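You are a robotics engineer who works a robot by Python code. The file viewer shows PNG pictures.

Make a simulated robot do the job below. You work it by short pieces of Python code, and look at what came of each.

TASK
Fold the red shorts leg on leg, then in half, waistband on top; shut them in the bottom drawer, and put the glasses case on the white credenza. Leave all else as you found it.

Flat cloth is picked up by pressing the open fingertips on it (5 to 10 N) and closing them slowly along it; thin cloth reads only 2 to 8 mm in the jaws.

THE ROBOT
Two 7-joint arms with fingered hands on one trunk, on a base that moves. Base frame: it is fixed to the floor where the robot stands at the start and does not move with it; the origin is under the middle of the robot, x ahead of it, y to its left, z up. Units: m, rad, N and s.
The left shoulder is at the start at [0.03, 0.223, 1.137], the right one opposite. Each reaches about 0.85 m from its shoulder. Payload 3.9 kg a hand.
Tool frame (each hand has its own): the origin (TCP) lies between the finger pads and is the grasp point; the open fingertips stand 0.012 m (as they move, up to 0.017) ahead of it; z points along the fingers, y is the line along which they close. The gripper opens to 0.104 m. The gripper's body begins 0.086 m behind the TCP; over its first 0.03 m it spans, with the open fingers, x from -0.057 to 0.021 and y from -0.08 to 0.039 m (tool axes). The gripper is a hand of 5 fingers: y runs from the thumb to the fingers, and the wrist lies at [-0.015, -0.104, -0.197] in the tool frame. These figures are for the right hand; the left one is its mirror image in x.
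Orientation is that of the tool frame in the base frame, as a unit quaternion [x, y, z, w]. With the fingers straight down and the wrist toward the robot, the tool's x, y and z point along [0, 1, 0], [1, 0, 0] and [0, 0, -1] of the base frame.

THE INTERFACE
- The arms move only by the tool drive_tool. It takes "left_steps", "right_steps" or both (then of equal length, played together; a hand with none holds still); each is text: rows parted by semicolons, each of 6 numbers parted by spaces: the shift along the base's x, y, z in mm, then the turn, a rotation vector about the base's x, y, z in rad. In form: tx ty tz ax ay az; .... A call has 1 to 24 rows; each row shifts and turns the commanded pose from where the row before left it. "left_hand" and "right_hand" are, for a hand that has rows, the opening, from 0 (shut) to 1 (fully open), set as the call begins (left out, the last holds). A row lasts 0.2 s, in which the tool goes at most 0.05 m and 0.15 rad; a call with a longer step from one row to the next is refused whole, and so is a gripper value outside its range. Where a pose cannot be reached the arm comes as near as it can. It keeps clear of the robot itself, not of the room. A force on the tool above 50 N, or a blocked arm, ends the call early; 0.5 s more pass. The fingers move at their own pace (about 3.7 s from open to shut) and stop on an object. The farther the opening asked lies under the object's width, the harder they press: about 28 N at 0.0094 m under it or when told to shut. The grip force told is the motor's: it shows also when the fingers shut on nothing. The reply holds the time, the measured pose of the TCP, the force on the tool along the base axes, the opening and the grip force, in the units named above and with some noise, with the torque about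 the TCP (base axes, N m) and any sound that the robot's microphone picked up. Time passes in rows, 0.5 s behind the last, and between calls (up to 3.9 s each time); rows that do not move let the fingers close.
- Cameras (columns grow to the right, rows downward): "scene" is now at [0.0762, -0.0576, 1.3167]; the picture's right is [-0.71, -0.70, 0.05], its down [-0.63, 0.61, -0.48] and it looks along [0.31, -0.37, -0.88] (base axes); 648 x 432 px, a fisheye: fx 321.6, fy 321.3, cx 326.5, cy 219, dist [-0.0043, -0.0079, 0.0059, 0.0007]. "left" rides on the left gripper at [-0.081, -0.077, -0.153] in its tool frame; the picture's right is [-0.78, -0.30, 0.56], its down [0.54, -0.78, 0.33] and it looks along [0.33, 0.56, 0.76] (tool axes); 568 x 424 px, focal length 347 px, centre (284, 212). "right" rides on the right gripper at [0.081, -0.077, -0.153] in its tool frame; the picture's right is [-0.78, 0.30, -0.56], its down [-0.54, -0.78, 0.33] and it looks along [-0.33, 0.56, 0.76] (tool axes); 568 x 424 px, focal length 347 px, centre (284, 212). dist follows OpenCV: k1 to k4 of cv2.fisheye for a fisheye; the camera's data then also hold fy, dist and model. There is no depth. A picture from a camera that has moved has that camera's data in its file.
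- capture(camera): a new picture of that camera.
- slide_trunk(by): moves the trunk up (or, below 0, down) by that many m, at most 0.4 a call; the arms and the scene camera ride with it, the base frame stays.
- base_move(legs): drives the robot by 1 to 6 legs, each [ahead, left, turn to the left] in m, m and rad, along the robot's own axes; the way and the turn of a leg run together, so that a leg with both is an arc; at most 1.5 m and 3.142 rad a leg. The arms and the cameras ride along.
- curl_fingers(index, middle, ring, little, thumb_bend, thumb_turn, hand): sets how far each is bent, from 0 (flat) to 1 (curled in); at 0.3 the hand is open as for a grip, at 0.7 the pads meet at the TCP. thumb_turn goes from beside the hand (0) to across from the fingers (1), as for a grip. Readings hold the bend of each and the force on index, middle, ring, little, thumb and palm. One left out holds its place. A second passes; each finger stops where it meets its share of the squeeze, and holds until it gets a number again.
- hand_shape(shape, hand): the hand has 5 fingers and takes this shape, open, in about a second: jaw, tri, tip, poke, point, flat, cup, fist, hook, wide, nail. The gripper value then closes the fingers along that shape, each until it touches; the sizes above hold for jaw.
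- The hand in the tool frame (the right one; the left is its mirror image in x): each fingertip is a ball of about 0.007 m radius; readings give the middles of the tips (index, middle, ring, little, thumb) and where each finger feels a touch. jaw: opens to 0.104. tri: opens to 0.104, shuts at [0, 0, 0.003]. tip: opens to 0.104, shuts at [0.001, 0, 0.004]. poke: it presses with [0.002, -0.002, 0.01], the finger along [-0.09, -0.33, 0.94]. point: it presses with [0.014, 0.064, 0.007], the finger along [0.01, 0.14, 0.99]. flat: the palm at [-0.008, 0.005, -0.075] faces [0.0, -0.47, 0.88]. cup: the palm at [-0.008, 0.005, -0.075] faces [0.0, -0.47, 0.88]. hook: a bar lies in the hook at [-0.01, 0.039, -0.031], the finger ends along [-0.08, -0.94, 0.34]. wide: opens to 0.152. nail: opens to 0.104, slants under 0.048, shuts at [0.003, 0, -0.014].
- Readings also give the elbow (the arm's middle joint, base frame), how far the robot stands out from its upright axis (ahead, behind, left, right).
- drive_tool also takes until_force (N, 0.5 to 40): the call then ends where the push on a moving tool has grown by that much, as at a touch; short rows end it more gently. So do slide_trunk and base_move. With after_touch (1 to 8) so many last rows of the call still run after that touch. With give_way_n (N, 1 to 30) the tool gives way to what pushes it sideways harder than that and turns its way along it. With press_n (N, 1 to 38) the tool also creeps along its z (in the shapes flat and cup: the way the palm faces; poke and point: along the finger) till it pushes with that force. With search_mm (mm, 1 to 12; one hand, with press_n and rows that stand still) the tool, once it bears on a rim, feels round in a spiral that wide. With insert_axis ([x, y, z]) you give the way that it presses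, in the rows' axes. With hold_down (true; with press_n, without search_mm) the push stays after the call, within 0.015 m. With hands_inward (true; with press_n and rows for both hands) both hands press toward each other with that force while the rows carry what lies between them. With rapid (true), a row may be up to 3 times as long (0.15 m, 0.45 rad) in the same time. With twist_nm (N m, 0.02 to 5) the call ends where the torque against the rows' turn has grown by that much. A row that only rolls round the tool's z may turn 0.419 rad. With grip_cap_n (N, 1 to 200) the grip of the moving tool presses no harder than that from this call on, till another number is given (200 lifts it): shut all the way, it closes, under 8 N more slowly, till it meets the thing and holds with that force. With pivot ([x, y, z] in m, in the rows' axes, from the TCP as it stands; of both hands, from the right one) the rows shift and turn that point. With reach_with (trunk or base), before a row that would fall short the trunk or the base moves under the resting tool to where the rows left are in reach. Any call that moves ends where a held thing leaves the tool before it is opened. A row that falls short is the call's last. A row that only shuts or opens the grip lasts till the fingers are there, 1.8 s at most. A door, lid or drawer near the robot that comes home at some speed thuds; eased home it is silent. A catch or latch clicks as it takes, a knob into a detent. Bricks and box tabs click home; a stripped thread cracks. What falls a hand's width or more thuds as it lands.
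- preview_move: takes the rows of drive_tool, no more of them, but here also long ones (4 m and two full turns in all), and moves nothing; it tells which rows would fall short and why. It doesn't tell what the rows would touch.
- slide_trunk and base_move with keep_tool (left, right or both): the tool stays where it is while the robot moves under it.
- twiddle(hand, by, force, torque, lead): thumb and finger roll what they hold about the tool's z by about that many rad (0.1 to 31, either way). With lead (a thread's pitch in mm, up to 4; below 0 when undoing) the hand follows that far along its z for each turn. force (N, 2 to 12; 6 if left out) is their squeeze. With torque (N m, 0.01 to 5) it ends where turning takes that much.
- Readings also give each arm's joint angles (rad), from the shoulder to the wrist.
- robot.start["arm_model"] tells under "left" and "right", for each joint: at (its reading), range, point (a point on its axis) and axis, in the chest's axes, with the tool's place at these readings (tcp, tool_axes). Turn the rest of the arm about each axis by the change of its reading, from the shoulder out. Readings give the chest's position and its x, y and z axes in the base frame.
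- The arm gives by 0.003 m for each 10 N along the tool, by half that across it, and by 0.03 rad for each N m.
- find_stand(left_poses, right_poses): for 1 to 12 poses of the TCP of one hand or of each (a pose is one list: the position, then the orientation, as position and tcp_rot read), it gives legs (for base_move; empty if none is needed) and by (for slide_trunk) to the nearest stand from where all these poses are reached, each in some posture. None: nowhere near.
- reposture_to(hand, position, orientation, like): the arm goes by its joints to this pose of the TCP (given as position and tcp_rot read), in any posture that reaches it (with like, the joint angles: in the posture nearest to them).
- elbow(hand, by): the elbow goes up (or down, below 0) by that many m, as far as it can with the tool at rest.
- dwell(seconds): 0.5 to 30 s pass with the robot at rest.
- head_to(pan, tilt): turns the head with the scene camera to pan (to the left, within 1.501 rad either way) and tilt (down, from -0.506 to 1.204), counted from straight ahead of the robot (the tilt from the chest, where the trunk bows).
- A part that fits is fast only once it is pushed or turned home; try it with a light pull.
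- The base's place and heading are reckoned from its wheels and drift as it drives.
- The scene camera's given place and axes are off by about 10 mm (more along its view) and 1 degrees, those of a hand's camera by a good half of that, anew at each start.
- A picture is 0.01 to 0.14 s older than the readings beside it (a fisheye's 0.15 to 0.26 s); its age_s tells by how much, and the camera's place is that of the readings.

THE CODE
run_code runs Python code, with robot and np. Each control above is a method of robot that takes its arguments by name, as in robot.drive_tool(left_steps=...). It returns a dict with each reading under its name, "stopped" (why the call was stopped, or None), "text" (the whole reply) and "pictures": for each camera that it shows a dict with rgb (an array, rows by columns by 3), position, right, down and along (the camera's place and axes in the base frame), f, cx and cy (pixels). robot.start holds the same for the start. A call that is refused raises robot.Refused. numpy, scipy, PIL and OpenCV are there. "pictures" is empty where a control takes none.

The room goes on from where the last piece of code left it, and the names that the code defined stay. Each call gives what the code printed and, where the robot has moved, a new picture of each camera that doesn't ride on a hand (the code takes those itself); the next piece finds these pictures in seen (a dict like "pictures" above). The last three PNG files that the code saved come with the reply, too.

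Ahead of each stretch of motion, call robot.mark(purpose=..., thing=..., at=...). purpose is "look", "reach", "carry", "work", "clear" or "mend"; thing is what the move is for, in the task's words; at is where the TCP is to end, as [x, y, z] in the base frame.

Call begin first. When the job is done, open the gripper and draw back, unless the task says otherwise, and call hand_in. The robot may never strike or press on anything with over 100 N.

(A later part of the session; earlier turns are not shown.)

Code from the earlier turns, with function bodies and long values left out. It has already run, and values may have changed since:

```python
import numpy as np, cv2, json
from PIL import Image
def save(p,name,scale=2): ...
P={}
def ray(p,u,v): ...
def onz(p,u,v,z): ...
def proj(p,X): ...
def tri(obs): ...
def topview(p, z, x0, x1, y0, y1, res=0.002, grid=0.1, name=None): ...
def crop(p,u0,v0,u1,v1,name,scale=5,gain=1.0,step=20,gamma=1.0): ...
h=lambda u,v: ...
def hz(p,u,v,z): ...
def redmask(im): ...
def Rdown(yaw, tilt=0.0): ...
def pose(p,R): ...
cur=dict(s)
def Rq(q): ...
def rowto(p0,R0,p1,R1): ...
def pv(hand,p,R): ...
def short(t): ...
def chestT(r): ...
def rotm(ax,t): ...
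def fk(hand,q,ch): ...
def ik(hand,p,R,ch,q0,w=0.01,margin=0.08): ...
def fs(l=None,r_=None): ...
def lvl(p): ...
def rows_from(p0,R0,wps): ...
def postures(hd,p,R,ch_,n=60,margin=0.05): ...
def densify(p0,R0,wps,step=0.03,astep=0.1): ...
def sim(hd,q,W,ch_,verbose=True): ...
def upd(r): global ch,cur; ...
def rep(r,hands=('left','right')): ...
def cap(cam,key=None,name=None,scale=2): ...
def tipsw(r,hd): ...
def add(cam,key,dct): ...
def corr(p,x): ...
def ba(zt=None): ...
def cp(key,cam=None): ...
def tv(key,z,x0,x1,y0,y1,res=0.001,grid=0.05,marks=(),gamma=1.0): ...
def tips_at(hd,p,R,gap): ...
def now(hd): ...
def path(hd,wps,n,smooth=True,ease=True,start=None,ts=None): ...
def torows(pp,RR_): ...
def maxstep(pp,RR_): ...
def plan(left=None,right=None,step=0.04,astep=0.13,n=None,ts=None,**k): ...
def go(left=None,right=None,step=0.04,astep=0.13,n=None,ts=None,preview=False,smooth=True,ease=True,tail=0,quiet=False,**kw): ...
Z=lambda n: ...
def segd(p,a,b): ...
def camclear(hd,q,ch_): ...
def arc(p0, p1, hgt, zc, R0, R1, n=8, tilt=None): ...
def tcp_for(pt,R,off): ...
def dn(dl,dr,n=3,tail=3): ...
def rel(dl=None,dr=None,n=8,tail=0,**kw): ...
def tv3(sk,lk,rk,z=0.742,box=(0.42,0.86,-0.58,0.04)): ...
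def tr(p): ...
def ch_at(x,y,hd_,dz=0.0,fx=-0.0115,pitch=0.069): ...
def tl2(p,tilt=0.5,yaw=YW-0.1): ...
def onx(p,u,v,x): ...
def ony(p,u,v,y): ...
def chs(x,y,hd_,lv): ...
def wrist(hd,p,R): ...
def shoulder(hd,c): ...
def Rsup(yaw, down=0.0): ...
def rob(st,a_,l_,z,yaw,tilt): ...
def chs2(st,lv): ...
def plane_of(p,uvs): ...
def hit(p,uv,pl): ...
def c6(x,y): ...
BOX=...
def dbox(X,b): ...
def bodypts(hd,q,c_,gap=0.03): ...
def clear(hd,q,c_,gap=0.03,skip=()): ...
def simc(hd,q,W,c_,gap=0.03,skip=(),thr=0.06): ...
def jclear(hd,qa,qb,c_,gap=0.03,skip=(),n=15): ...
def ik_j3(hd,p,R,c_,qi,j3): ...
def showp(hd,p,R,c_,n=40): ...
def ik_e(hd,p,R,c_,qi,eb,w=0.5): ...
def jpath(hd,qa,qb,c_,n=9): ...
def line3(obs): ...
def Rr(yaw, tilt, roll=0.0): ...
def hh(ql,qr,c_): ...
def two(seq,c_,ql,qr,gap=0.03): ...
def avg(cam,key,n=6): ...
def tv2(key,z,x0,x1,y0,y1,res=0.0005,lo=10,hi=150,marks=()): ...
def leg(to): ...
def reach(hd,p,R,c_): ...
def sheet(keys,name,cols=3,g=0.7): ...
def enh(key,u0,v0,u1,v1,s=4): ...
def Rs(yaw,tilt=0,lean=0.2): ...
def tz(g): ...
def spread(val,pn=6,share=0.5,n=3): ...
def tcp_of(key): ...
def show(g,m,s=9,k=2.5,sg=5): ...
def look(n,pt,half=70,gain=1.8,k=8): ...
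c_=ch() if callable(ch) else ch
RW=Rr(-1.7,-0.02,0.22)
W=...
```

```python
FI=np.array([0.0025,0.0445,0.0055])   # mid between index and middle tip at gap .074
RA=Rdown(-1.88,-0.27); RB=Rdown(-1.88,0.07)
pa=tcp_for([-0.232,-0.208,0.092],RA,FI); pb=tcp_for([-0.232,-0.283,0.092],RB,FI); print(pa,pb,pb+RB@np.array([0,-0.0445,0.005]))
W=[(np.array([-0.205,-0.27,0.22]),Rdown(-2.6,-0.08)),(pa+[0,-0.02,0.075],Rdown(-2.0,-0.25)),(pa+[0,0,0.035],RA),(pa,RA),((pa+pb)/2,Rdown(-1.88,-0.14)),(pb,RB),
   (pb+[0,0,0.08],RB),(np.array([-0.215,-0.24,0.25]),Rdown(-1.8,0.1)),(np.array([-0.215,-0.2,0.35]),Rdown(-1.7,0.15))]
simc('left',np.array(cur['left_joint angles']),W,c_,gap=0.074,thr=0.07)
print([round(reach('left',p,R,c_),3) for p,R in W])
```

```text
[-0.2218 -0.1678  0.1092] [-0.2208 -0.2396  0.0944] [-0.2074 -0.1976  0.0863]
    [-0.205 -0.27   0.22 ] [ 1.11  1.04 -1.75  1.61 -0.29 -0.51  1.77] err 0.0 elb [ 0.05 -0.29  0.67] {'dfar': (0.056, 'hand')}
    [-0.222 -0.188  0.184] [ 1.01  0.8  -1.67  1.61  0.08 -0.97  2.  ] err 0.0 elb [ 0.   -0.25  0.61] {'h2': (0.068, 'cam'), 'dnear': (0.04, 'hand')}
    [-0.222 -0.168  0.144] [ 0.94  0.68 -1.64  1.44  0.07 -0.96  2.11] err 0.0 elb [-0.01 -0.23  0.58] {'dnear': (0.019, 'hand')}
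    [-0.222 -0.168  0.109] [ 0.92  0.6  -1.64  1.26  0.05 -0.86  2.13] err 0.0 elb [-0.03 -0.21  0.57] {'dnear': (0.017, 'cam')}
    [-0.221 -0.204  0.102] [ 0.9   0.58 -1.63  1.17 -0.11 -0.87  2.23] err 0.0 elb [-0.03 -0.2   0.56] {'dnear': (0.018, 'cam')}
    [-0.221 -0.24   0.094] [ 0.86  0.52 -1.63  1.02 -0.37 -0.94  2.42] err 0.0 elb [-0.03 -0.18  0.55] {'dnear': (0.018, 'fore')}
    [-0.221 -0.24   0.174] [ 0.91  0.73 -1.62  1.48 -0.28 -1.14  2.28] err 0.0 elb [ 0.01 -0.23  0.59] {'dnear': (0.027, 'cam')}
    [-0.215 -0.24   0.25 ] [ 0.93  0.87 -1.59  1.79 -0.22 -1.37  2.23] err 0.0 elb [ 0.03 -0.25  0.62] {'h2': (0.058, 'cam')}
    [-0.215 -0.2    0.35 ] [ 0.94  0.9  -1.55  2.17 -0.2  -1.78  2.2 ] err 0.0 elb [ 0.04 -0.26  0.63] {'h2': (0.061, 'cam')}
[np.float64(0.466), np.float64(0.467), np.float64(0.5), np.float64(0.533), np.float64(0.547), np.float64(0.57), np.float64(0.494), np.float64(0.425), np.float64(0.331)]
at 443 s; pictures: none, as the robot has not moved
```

```python
robot.mark(purpose='mend',thing='red shorts',at=[float(x) for x in pa])
r=go([(np.array([-0.205,-0.27,0.22]),Rdown(-2.6,-0.08)),(pa+[0,-0.025,0.075],Rdown(-2.0,-0.25)),(pa+[0,-0.004,0.03],RA)],step=0.025,astep=0.12,left_hand=0.5,grip_cap_n=200)
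cap('left','l96')
r=go([(pa+[0,-0.004,-0.012],RA)],step=0.004,ease=False,until_force=2.5)
print(tipsw(r,'left').round(4),r['left_wrist_torque'])
avg('left','l97',3); sheet(['l96','l97'],'a.png',cols=2,g=0.7)
```

```text
t 446.7 stopped None {"left joints allow a turn about the tool's z of": [2.443, -2.269], 'stops so far': '2, the hardest at 69 N'}
left p [-0.222, -0.1705, 0.1393] q [0.979, -0.155, 0.022, -0.132] F [0.3, -0.2, 0.0] gap 0.0741 grip 0.0 ff [0.0, 0.0, 0.0, 0.0, 0.0, 0.1]
     j [1.03, 0.665, -1.782, 1.412, 0.099, -0.927, 2.196] elbow [-0.031, -0.236, 0.591]
base [-0.0831, 0.254, -2.454] chest [-0.1685, 0.1821, 0.849] trunk [-0.002, 0.389] out [0.45, 0.47, 0.48, 0.37]
t 448.7 stopped stopped in row 7 (left hand): the force on the tool changed by as much as was asked; the commanded pose now lies on the row's line, as far along as the tool got {"left joints allow a turn about the tool's z of": [2.094, -1.92], 'stops so far': '2, the hardest at 69 N', 'stopped in row 7 (left hand)': "the force on the tool changed by as much as was asked; the commanded pose now lies on the row's line, as far along as the tool got"}
left p [-0.2227, -0.1714, 0.1187] q [0.979, -0.152, 0.021, -0.131] F [0.1, -0.7, 1.6] gap 0.0735 grip 0.0 ff [0.0, 0.1, 0.1, 0.0, 0.1, 0.1]
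     j [0.998, 0.616, -1.763, 1.306, 0.086, -0.876, 2.201] elbow [-0.037, -0.223, 0.579]
base [-0.0831, 0.254, -2.454] chest [-0.1687, 0.182, 0.8488] trunk [-0.003, 0.389] out [0.45, 0.47, 0.47, 0.37]
[[-0.2421 -0.2088  0.1029]
 [-0.2248 -0.2147  0.1026]
 [-0.2095 -0.2215  0.1066]
 [-0.1969 -0.2307  0.1195]
 [-0.2094 -0.1289  0.1273]] [-0.02, 0.08, -0.03]
at 449 s; pictures: scene, a.png
```

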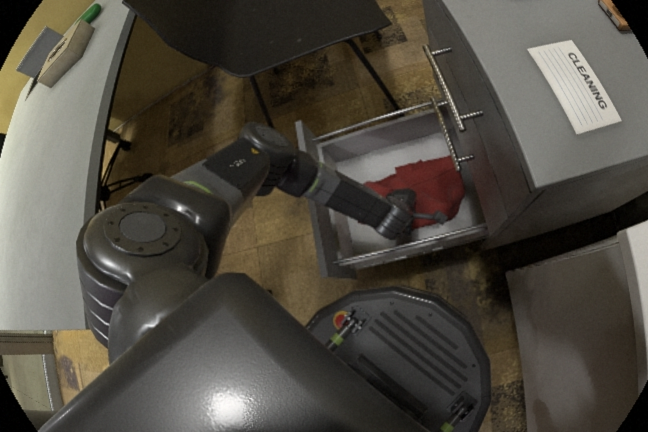

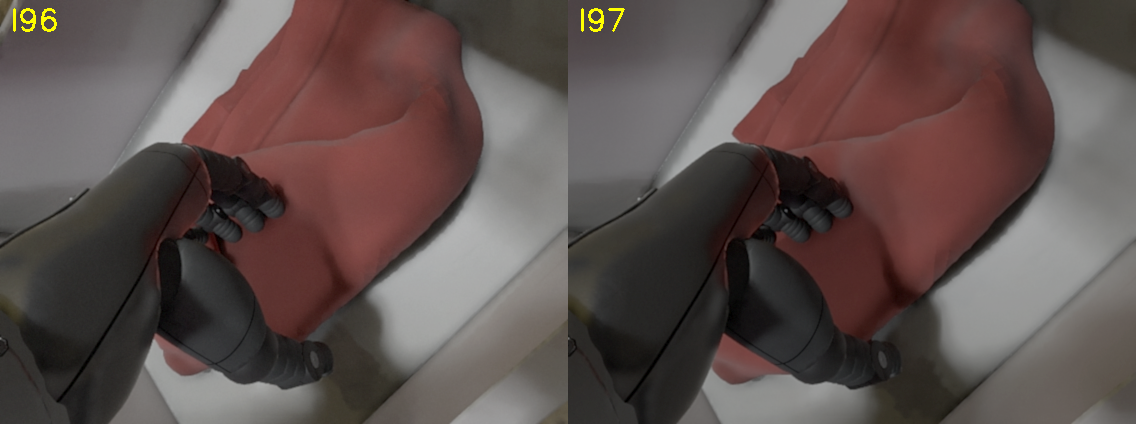

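```python
p,R=now('left'); fi=p+R@FI; print(fi)
RB=Rdown(-1.88,0.0)
pb=tcp_for(fi+[0,-0.072,0],RB,FI); pm=tcp_for(fi+[0,-0.036,0],Rdown(-1.88,-0.16),FI)
robot.mark(purpose='mend',thing='red shorts',at=[float(x) for x in pb])
r=go([(pm,Rdown(-1.88,-0.16)),(pb,RB)],step=0.007,astep=0.04,press_n=3.5)
print(tipsw(r,'left').round(4),r['left_wrist_torque'])
look(98,[-0.22,-0.28,0.1],half=70)
Image.fromarray(tv('l98',0.09,-0.42,-0.1,-0.42,-0.12,res=0.0004,grid=0.02,gamma=0.7,marks=[t[:2] for t in tipsw(r,'left')])).save('b.png')
```

```text
[-0.2329 -0.2117  0.1017]
t 452.1 stopped None {"left joints allow a turn about the tool's z of": [1.222, -1.745], 'stops so far': '2, the hardest at 69 N'}
left p [-0.221, -0.2396, 0.103] q [0.988, -0.151, 0.002, -0.001] F [0.1, 1.0, 1.1] gap 0.0775 grip 0.0 ff [0.0, 0.0, 0.1, 0.0, 0.0, 0.0]
     j [0.927, 0.565, -1.709, 1.1, -0.234, -0.909, 2.382] elbow [-0.035, -0.203, 0.563]
base [-0.0831, 0.254, -2.454] chest [-0.1687, 0.1821, 0.8488] trunk [-0.003, 0.389] out [0.49, 0.47, 0.45, 0.37]
[[-0.2411 -0.2796  0.0986]
 [-0.2243 -0.286   0.0999]
 [-0.208  -0.2912  0.1028]
 [-0.1944 -0.297   0.1165]
 [-0.2066 -0.1944  0.1002]] [0.02, 0.01, -0.02]
at 452 s; pictures: scene, a.png, c.png, b.png
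```

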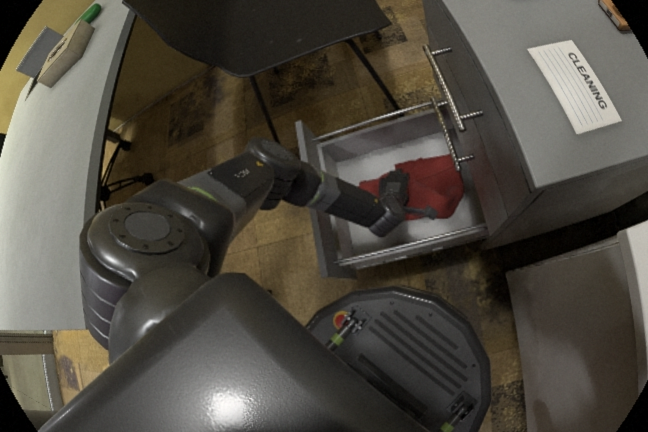

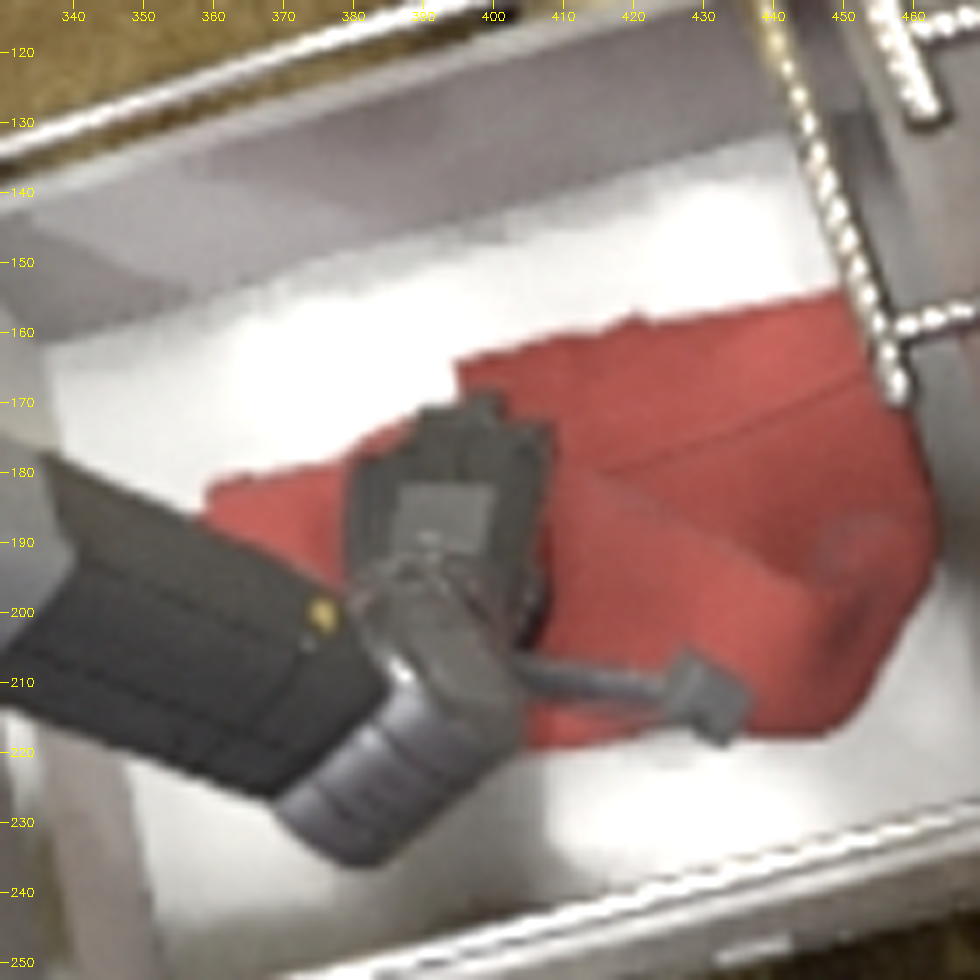

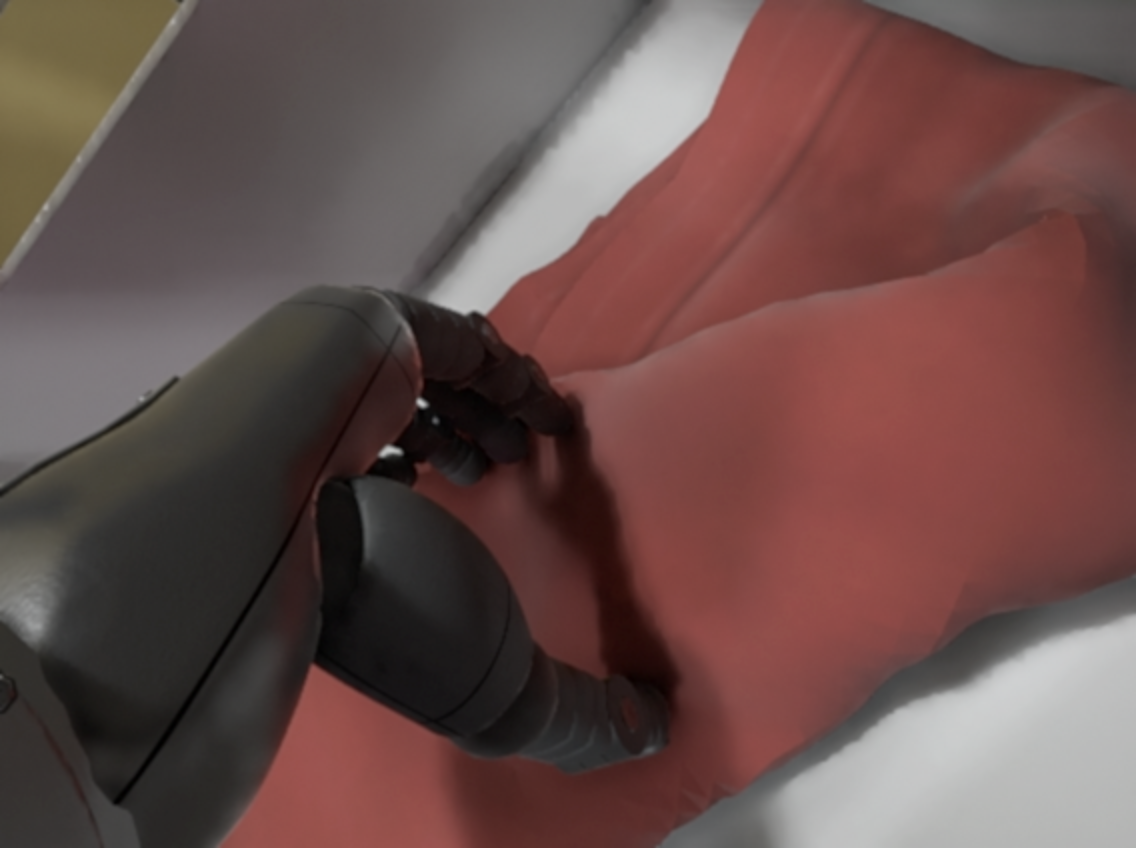

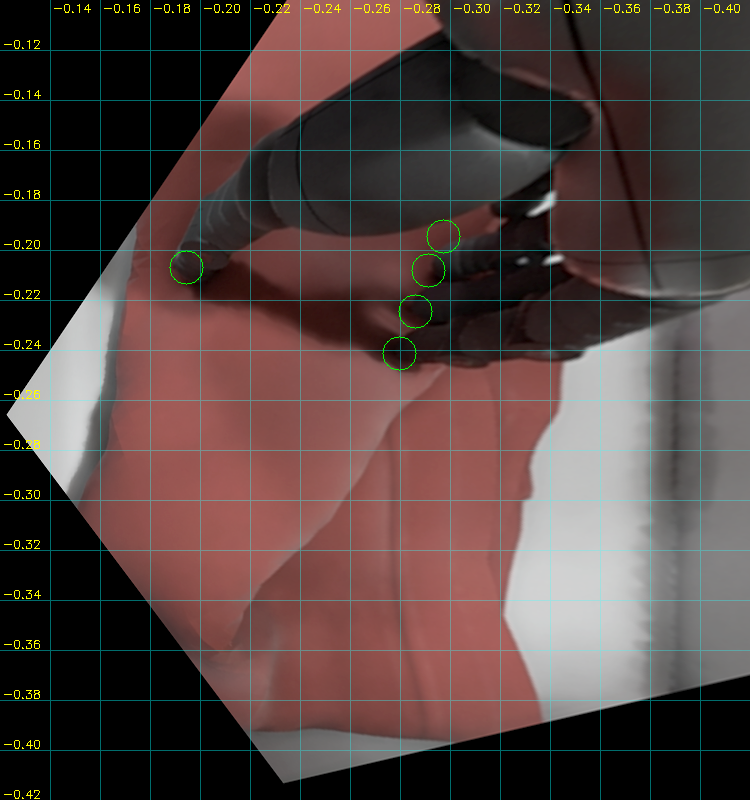

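```python
p,R=now('left')
robot.mark(purpose='mend',thing='red shorts',at=[float(p[0]),float(p[1]-0.058),0.098])
r=rel([0,0,-14],n=5,until_force=4)
print(tipsw(r,'left').round(4),r['left_wrist_torque'])
r=rel([0,-58,0],n=8,press_n=5)
print(tipsw(r,'left').round(4),r['left_wrist_torque'])
look(99,[-0.22,-0.28,0.1],half=70)
Image.fromarray(tv('l99',0.09,-0.42,-0.1,-0.42,-0.12,res=0.0004,grid=0.02,gamma=0.7,marks=[t[:2] for t in tipsw(r,'left')])).save('b.png')
```

```text
t 453.5 stopped stopped in row 4 (left hand): the force on the tool changed by as much as was asked; the commanded pose now lies on the row's line, as far along as the tool got {"left joints allow a turn about the tool's z of": [1.047, -1.745], 'stops so far': '2, the hardest at 69 N', 'stopped in row 4 (left hand)': "the force on the tool changed by as much as was asked; the commanded pose now lies on the row's line, as far along as the tool got"}
left p [-0.2217, -0.2399, 0.0984] q [0.988, -0.151, 0.001, 0.0] F [0.5, 0.8, 3.5] gap 0.0738 grip 6.3 ff [0.0, 0.0, 0.0, 0.1, 0.0, 0.0]
     j [0.918, 0.55, -1.7, 1.066, -0.244, -0.895, 2.389] elbow [-0.037, -0.199, 0.56]
base [-0.0831, 0.254, -2.454] chest [-0.1686, 0.1822, 0.8488] trunk [-0.003, 0.389] out [0.49, 0.47, 0.45, 0.37]
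[[-0.2406 -0.2785  0.0935]
 [-0.2238 -0.2839  0.0944]
 [-0.208  -0.2865  0.0983]
 [-0.1939 -0.2934  0.1113]
 [-0.2096 -0.2028  0.0941]] [-0.03, 0.03, -0.01]
t 455.6 stopped None {"left joints allow a turn about the tool's z of": [0.698, -1.222], 'stops so far': '2, the hardest at 69 N'}
left p [-0.2217, -0.297, 0.0973] q [0.988, -0.152, 0.001, -0.001] F [0.5, 2.0, 4.8] gap 0.0648 grip 0.4 ff [0.0, 0.1, 0.0, 0.1, 0.1, 0.0]
     j [0.956, 0.565, -1.669, 0.937, -0.222, -0.735, 2.353] elbow [-0.042, -0.208, 0.567]
base [-0.0831, 0.254, -2.454] chest [-0.1686, 0.1823, 0.8489] trunk [-0.003, 0.389] out [0.52, 0.47, 0.45, 0.37]
[[-0.2398 -0.3332  0.0935]
 [-0.2236 -0.3371  0.0925]
 [-0.2061 -0.3393  0.0978]
 [-0.1919 -0.3441  0.1089]
 [-0.2097 -0.2581  0.0943]] [-0.05, 0.06, -0.04]
at 456 s; pictures: scene, a.png, c.png, b.png
```

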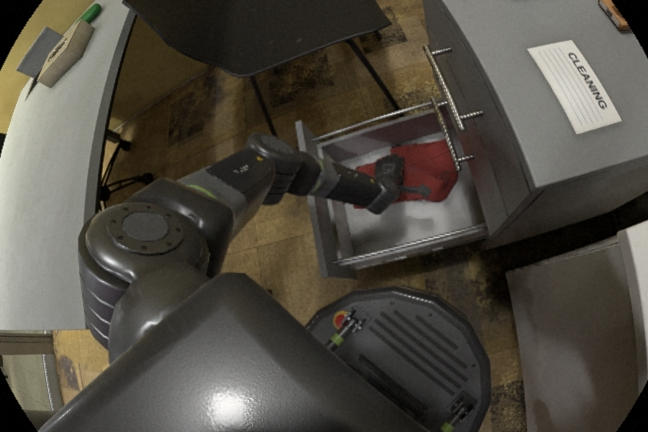

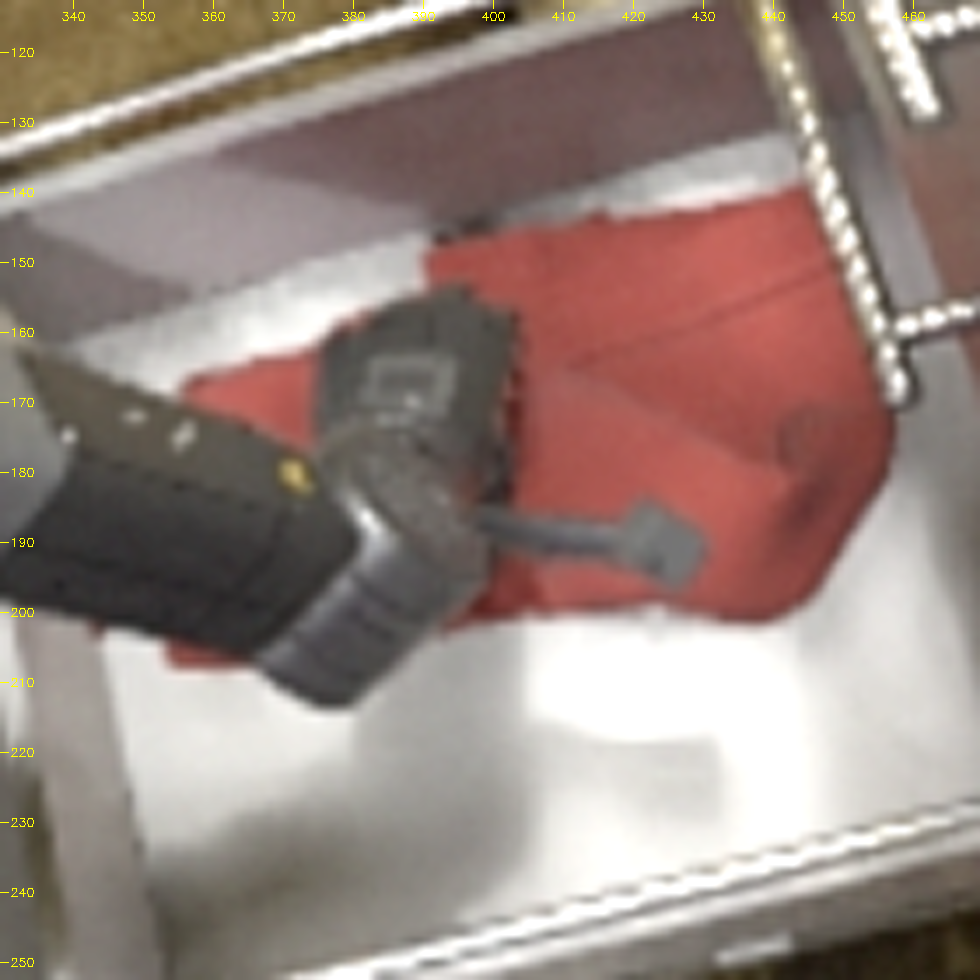

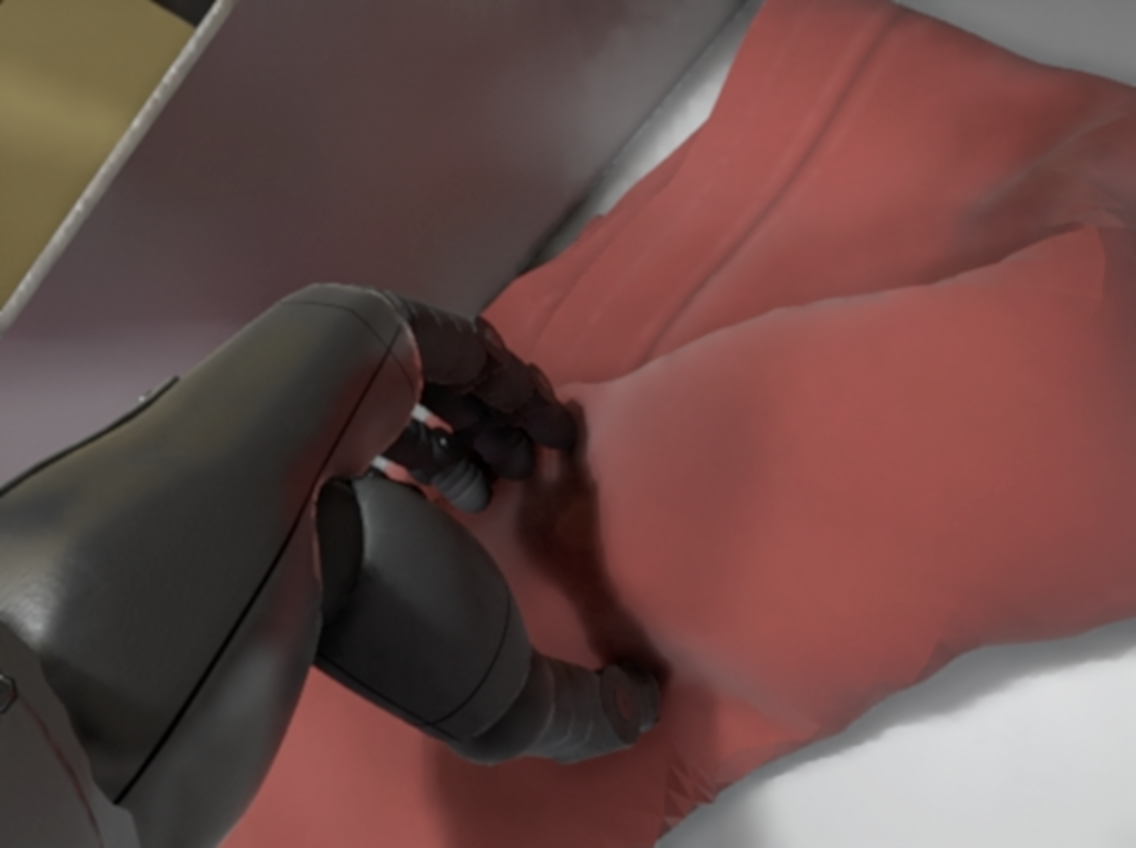

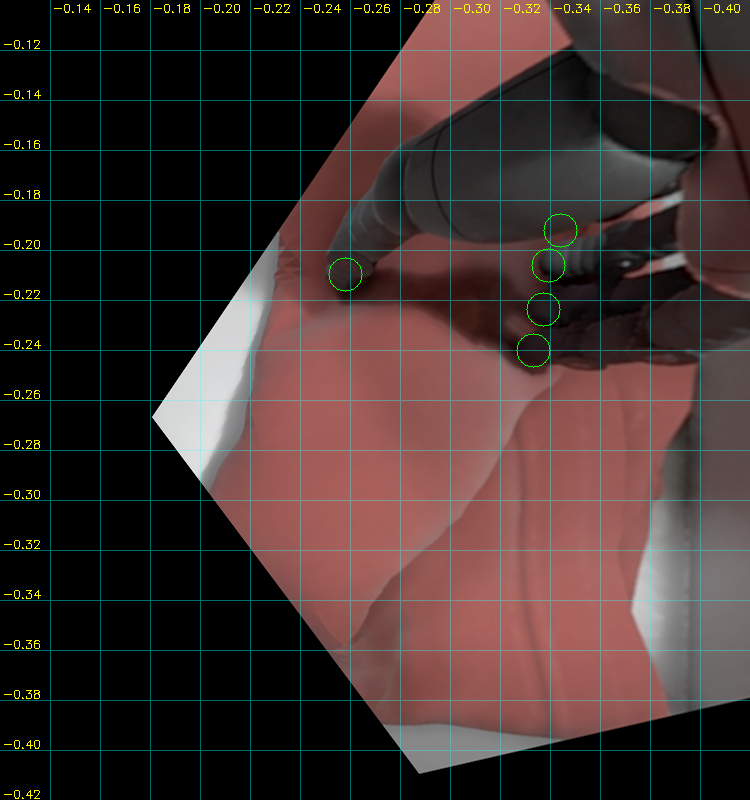

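```python
RB=Rdown(-1.88,0.15); TH=np.array([0,-0.033,0.005])
pg=tcp_for([-0.207,-0.213,0.080],RB,TH); print(pg, pg+RB@np.array([0.0025,0.033,0.0065]))
W=[(np.array([-0.221,-0.295,0.122]),Rdown(-1.88,0.02)),(pg+[0,-0.015,0.048],Rdown(-1.88,0.1)),(pg+[0,0,0.03],RB),(pg,RB)]
simc('left',np.array(cur['left_joint angles']),W,c_,gap=0.052,thr=0.07)
```

```text
[-0.2167 -0.2434  0.0899] [-0.2245 -0.2761  0.0884]
    [-0.221 -0.295  0.122] [ 0.97  0.65 -1.67  1.11 -0.22 -0.84  2.33] err 0.0 elb [-0.02 -0.23  0.58] {'dfar': (0.056, 'hand')}
    [-0.217 -0.258  0.138] [ 0.92  0.65 -1.67  1.26 -0.33 -1.04  2.39] err 0.0 elb [-0.01 -0.22  0.57] {'dnear': (0.046, 'cam')}
    [-0.217 -0.243  0.12 ] [ 0.87  0.57 -1.69  1.15 -0.4  -1.08  2.46] err 0.0 elb [-0.02 -0.2   0.56] {'dnear': (0.016, 'cam')}
    [-0.217 -0.243  0.09 ] [ 0.85  0.47 -1.69  0.94 -0.44 -0.99  2.53] err 0.0 elb [-0.04 -0.17  0.54] {'dfront': (0.069, 'fore'), 'dnear': (0.001, 'fore')}
at 456 s; pictures: none, as the robot has not moved
```

```python
robot.mark(purpose='mend',thing='red shorts',at=[-0.222,-0.328,0.098])
r=rel([0,-32,0],n=5,press_n=5)
RB=Rdown(-1.88,0.2)
pg=tcp_for([-0.207,-0.243,0.079],RB,TH); print(pg, pg+RB@np.array([0.0025,0.033,0.0065]))
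W=[(np.array([-0.221,-0.325,0.124]),Rdown(-1.88,0.02)),(pg+[0,-0.018,0.05],Rdown(-1.88,0.12)),(pg+[0,0,0.036],RB)]
simc('left',np.array(cur['left_joint angles']),W+[(pg,RB)],c_,gap=0.052,thr=0.07)
r=rel([0,2,22],n=3)
r=go(W[1:],step=0.015,astep=0.06,left_hand=0.35)
print(tipsw(r,'left').round(4))
look(100,[-0.22,-0.28,0.1],half=70)
Image.fromarray(tv('l100',0.088,-0.42,-0.1,-0.42,-0.12,res=0.0004,grid=0.02,gamma=0.7,marks=[t[:2] for t in tipsw(r,'left')])).save('b.png')
```

```text
t 457.0 stopped None {"left joints allow a turn about the tool's z of": [0.524, -1.047], 'stops so far': '2, the hardest at 69 N'}
left p [-0.2215, -0.3284, 0.0968] q [0.988, -0.154, 0.001, 0.0] F [0.5, 2.8, 5.9] gap 0.0645 grip 1.1 ff [0.1, 0.0, 0.0, 0.0, 0.0, 0.0]
     j [0.977, 0.559, -1.651, 0.84, -0.216, -0.635, 2.337] elbow [-0.048, -0.211, 0.569]
base [-0.0831, 0.254, -2.454] chest [-0.1686, 0.1823, 0.8489] trunk [-0.003, 0.389] out [0.54, 0.47, 0.44, 0.37]
[-0.2165 -0.2729  0.0905] [-0.2244 -0.3057  0.0906]
    [-0.221 -0.325  0.124] [ 0.99  0.66 -1.65  1.05 -0.2  -0.76  2.3 ] err 0.0 elb [-0.03 -0.23  0.58] {'dfar': (0.026, 'hand')}
    [-0.217 -0.291  0.14 ] [ 0.93  0.68 -1.65  1.21 -0.34 -0.98  2.38] err 0.0 elb [-0.01 -0.23  0.58] {'dfar': (0.045, 'hand')}
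    [-0.217 -0.273  0.126] [ 0.88  0.59 -1.67  1.12 -0.44 -1.06  2.47] err 0.0 elb [-0.02 -0.2   0.56] {'dnear': (0.036, 'fore')}
    [-0.217 -0.273  0.09 ] [ 0.86  0.46 -1.68  0.86 -0.49 -0.95  2.57] err 0.0 elb [-0.04 -0.17  0.54] {'dfront': (0.066, 'fore'), 'dnear': (0.017, 'fore')}
t 458.5 stopped stopped in row 3 (left hand): the held thing left the tool; the commanded pose is now the measured one {"left joints allow a turn about the tool's z of": [0.524, -1.396], 'stops so far': '2, the hardest at 69 N', 'stopped in row 3 (left hand)': 'the held thing left the tool; the commanded pose is now the measured one'}
left p [-0.2206, -0.3277, 0.1176] q [0.988, -0.152, 0.001, -0.001] F [0.1, -0.3, -0.1] gap 0.0738 grip 0.2 ff [0.1, 0.0, 0.0, 0.0, 0.0, 0.0]
     j [0.993, 0.641, -1.642, 1.002, -0.176, -0.71, 2.281] elbow [-0.032, -0.227, 0.583]
base [-0.0831, 0.254, -2.454] chest [-0.1687, 0.1817, 0.8488] trunk [-0.003, 0.389] out [0.54, 0.47, 0.47, 0.37]
t 460.9 stopped None {"left joints allow a turn about the tool's z of": [1.92, -3.316], 'stops so far': '2, the hardest at 69 N'}
left p [-0.2161, -0.2728, 0.1264] q [0.983, -0.152, -0.014, 0.097] F [0.2, -0.1, 0.1] gap 0.053 grip 0.1 ff [0.1, 0.0, 0.0, 0.1, 0.1, 0.1]
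     j [0.859, 0.595, -1.621, 1.119, -0.461, -1.047, 2.456] elbow [-0.0161, -0.198, 0.562]
base [-0.0831, 0.254, -2.454] chest [-0.1686, 0.1819, 0.8488] trunk [-0.003, 0.389] out [0.49, 0.47, 0.46, 0.37]
[[-0.2319 -0.3022  0.1288]
 [-0.2156 -0.3087  0.1293]
 [-0.2001 -0.313   0.1327]
 [-0.1862 -0.3164  0.1454]
 [-0.2067 -0.2407  0.1165]]
at 461 s; pictures: scene, a.png, c.png, b.png
```

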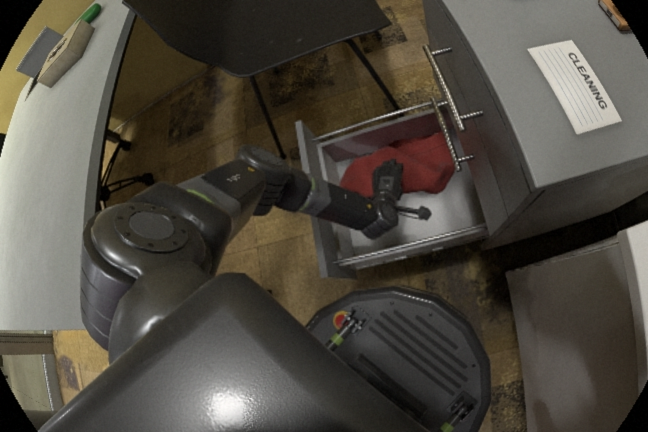

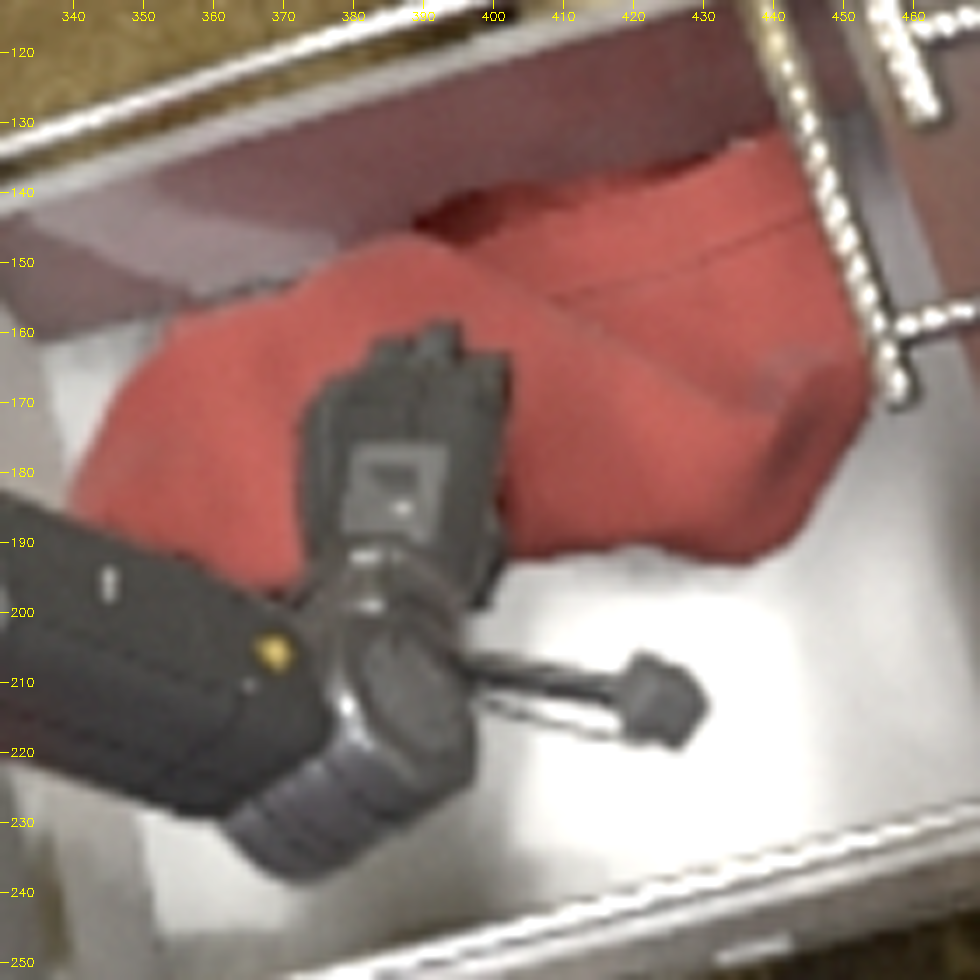

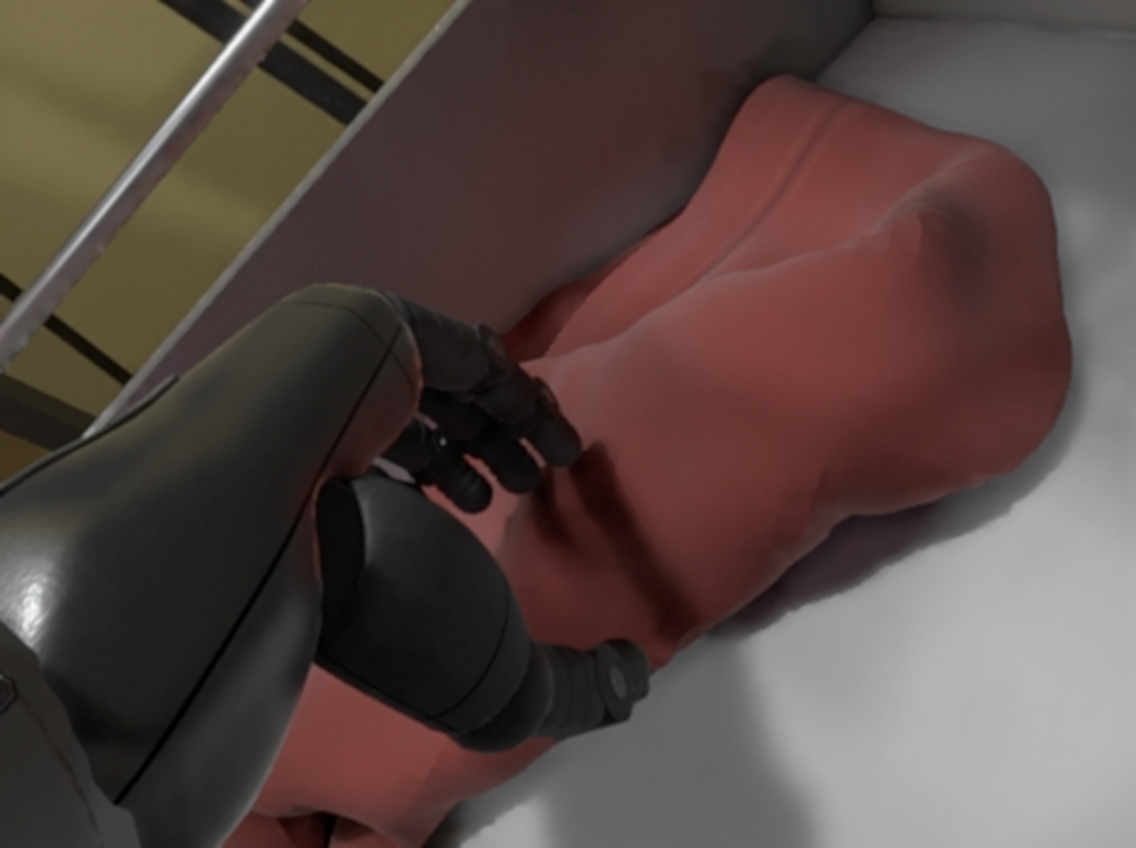

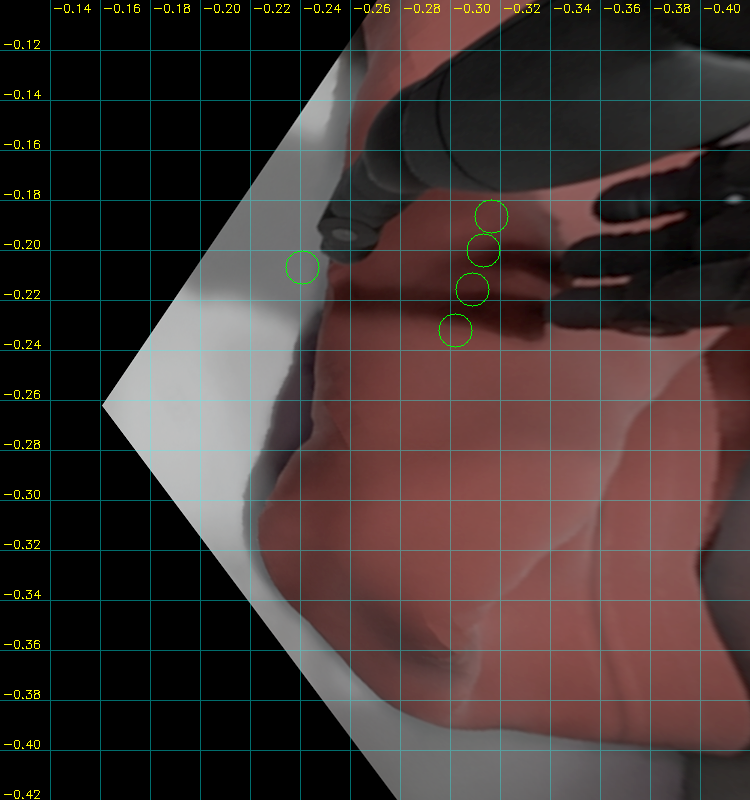

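```python
RB=Rdown(-1.88,0.18); pg=tcp_for([-0.207,-0.235,0.079],RB,TH)
print({k:v for k,v in clear('left',ik('left',pg,RB,c_,np.array(cur['left_joint angles']))[0],c_,0.053).items() if v[0]<0.05})
robot.mark(purpose='mend',thing='red shorts',at=[float(x) for x in pg])
r=go([(pg+[0,0,0.026],RB),(pg-[0,0,0.006],RB)],step=0.004,astep=0.03,ease=False,until_force=4.5)
print(tipsw(r,'left').round(4),r['left_wrist_torque'])
avg('left','l101',3); sheet(['l100','l101'],'a.png',cols=2,g=0.7)
```

```text
{'dnear': (0.013, 'fore')}
t 463.8 stopped stopped in row 12 (left hand): the force on the tool changed by as much as was asked; the commanded pose now lies on the row's line, as far along as the tool got {"left joints allow a turn about the tool's z of": [1.571, -2.094], 'stops so far': '2, the hardest at 69 N', 'stopped in row 12 (left hand)': "the force on the tool changed by as much as was asked; the commanded pose now lies on the row's line, as far along as the tool got"}
left p [-0.2178, -0.266, 0.097] q [0.983, -0.157, -0.015, 0.095] F [-0.6, 0.3, 4.2] gap 0.0536 grip 0.0 ff [0.1, 0.0, 0.0, 0.0, 0.0, 0.1]
     j [0.846, 0.492, -1.646, 0.927, -0.496, -0.974, 2.531] elbow [-0.036, -0.175, 0.545]
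base [-0.0831, 0.254, -2.454] chest [-0.1688, 0.1822, 0.8483] trunk [-0.002, 0.389] out [0.49, 0.47, 0.43, 0.37]
[[-0.2344 -0.2972  0.0986]
 [-0.2177 -0.3019  0.0998]
 [-0.2022 -0.3064  0.1031]
 [-0.1883 -0.31    0.1158]
 [-0.208  -0.234   0.0872]] [-0.14, 0.03, -0.02]
at 464 s; pictures: scene, a.png
```

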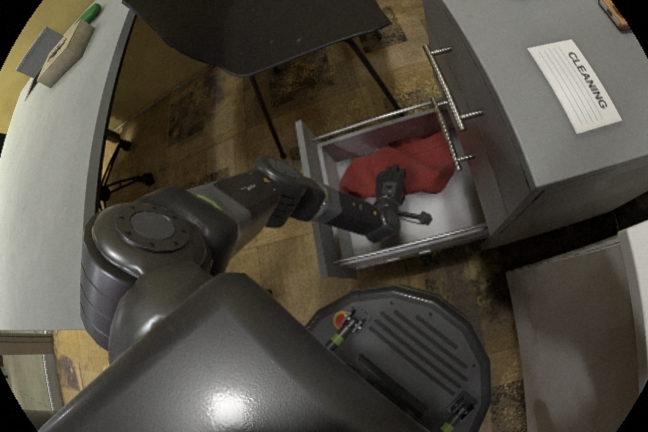

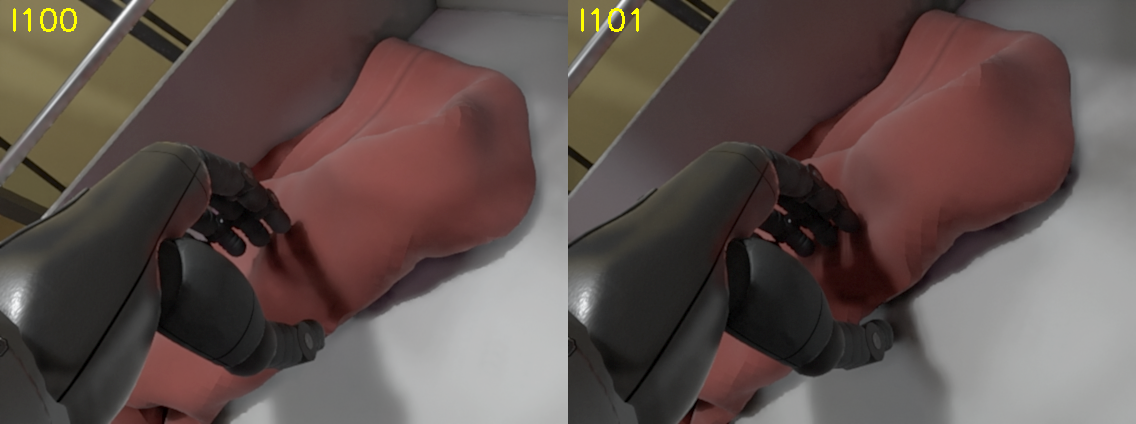

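```python
robot.mark(purpose='mend',thing='red shorts',at=[-0.218,-0.266,0.097])
r=upd(robot.drive_tool(left_steps='; '.join(['0 0 0 0 0 0']*13),left_hand=0.0,press_n=5,grip_cap_n=14)); rep(r,['left'])
avg('left','l102',3)
W=[(np.array([-0.218,-0.28,0.16]),Rdown(-1.85,0.12)),(np.array([-0.218,-0.30,0.26]),Rdown(-1.8,0.1)),(np.array([-0.215,-0.31,0.37]),Rdown(-1.75,0.2))]
simc('left',np.array(cur['left_joint angles']),W,c_,gap=0.02,thr=0.07)
robot.mark(purpose='mend',thing='red shorts',at=[-0.215,-0.31,0.37])
r=go(W[:1],step=0.014,astep=0.06)
avg('left','l103',3); avg('scene','s103',3); sheet(['l102','l103'],'a.png',cols=2,g=0.7)
```

```text
t 468.9 stopped None {'left_mean force': [-0.53, 0.5, 5.11], 'right_mean force': [0.23, -0.16, -0.01], "left joints allow a turn about the tool's z of": [1.571, -2.094], 'stops so far': '2, the hardest at 69 N'}
left p [-0.217, -0.265, 0.0974] q [0.983, -0.157, -0.016, 0.092] F [-0.6, 0.5, 5.2] gap 0.0 grip 14.5 ff [0.1, 0.0, 0.0, 0.0, 0.1, 0.0]
     j [0.845, 0.499, -1.644, 0.937, -0.492, -0.972, 2.527] elbow [-0.034, -0.177, 0.546]
base [-0.0831, 0.254, -2.454] chest [-0.1688, 0.1823, 0.8484] trunk [-0.002, 0.389] out [0.47, 0.47, 0.43, 0.37]
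    [-0.218 -0.28   0.16 ] [ 0.92  0.71 -1.62  1.33 -0.31 -1.07  2.34] err 0.0 elb [-0.   -0.23  0.59] {'dnear': (0.036, 'fore')}
    [-0.218 -0.3    0.26 ] [ 1.02  0.95 -1.57  1.75 -0.14 -1.23  2.19] err 0.0 elb [ 0.04 -0.27  0.64] {'h2': (0.047, 'cam')}
    [-0.215 -0.31   0.37 ] [ 1.09  1.11 -1.52  2.1  -0.1  -1.49  2.12] err 0.0 elb [ 0.06 -0.29  0.69] {'h1': (0.067, 'cam'), 'h2': (0.05, 'cam')}
t 470.7 stopped None {"left joints allow a turn about the tool's z of": [1.222, -2.967], 'stops so far': '2, the hardest at 69 N'}
left p [-0.2177, -0.2807, 0.159] q [0.989, -0.137, -0.007, 0.06] F [-0.2, -0.3, -1.4] gap 0.0 grip 13.9 ff [0.0, 0.0, 0.0, 0.0, 0.1, 0.1]
     j [0.918, 0.714, -1.613, 1.326, -0.311, -1.065, 2.339] elbow [-0.001, -0.228, 0.587]
base [-0.0831, 0.254, -2.454] chest [-0.1687, 0.1816, 0.8485] trunk [-0.002, 0.389] out [0.48, 0.47, 0.49, 0.37]
at 471 s; pictures: scene, a.png
```

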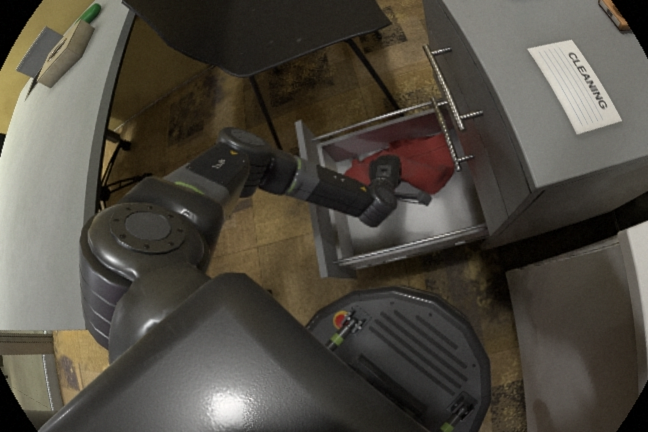

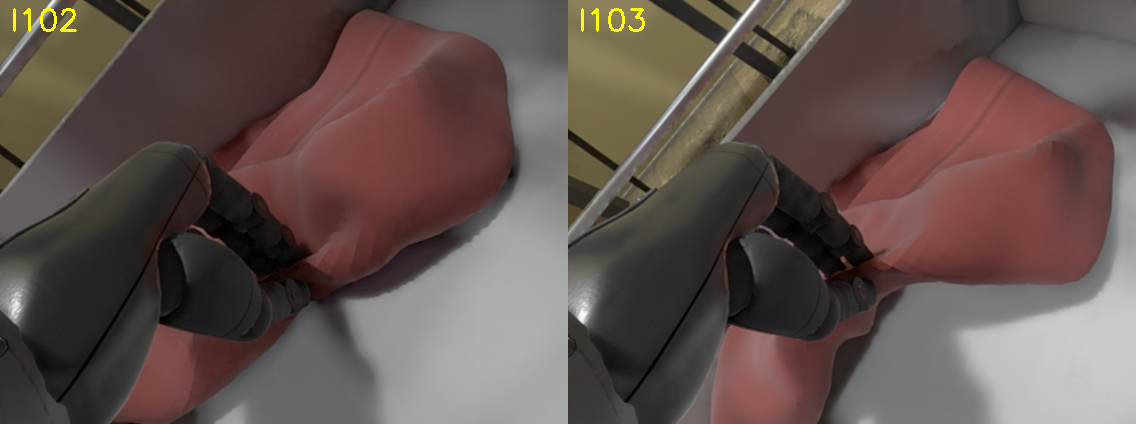

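```python
avg('left','l103',10)
crop(P['l103'],220,160,440,424,'a.png',scale=4,gain=1.8,gamma=0.8)
crop(P['l102'],220,160,440,424,'b.png',scale=4,gain=1.8,gamma=0.8)
print(cur['left_fingertips'],cur['left_force'])
```

```text
[[-0.0059, 0.0054, 0.0034], [0.0114, 0.0055, 0.0037], [0.0285, 0.0008, 0.0005], [0.0427, 0.0019, -0.0116], [0.0, -0.0113, 0.0028]] [-0.2, -0.3, -1.4]
at 471 s; pictures: a.png, b.png
```

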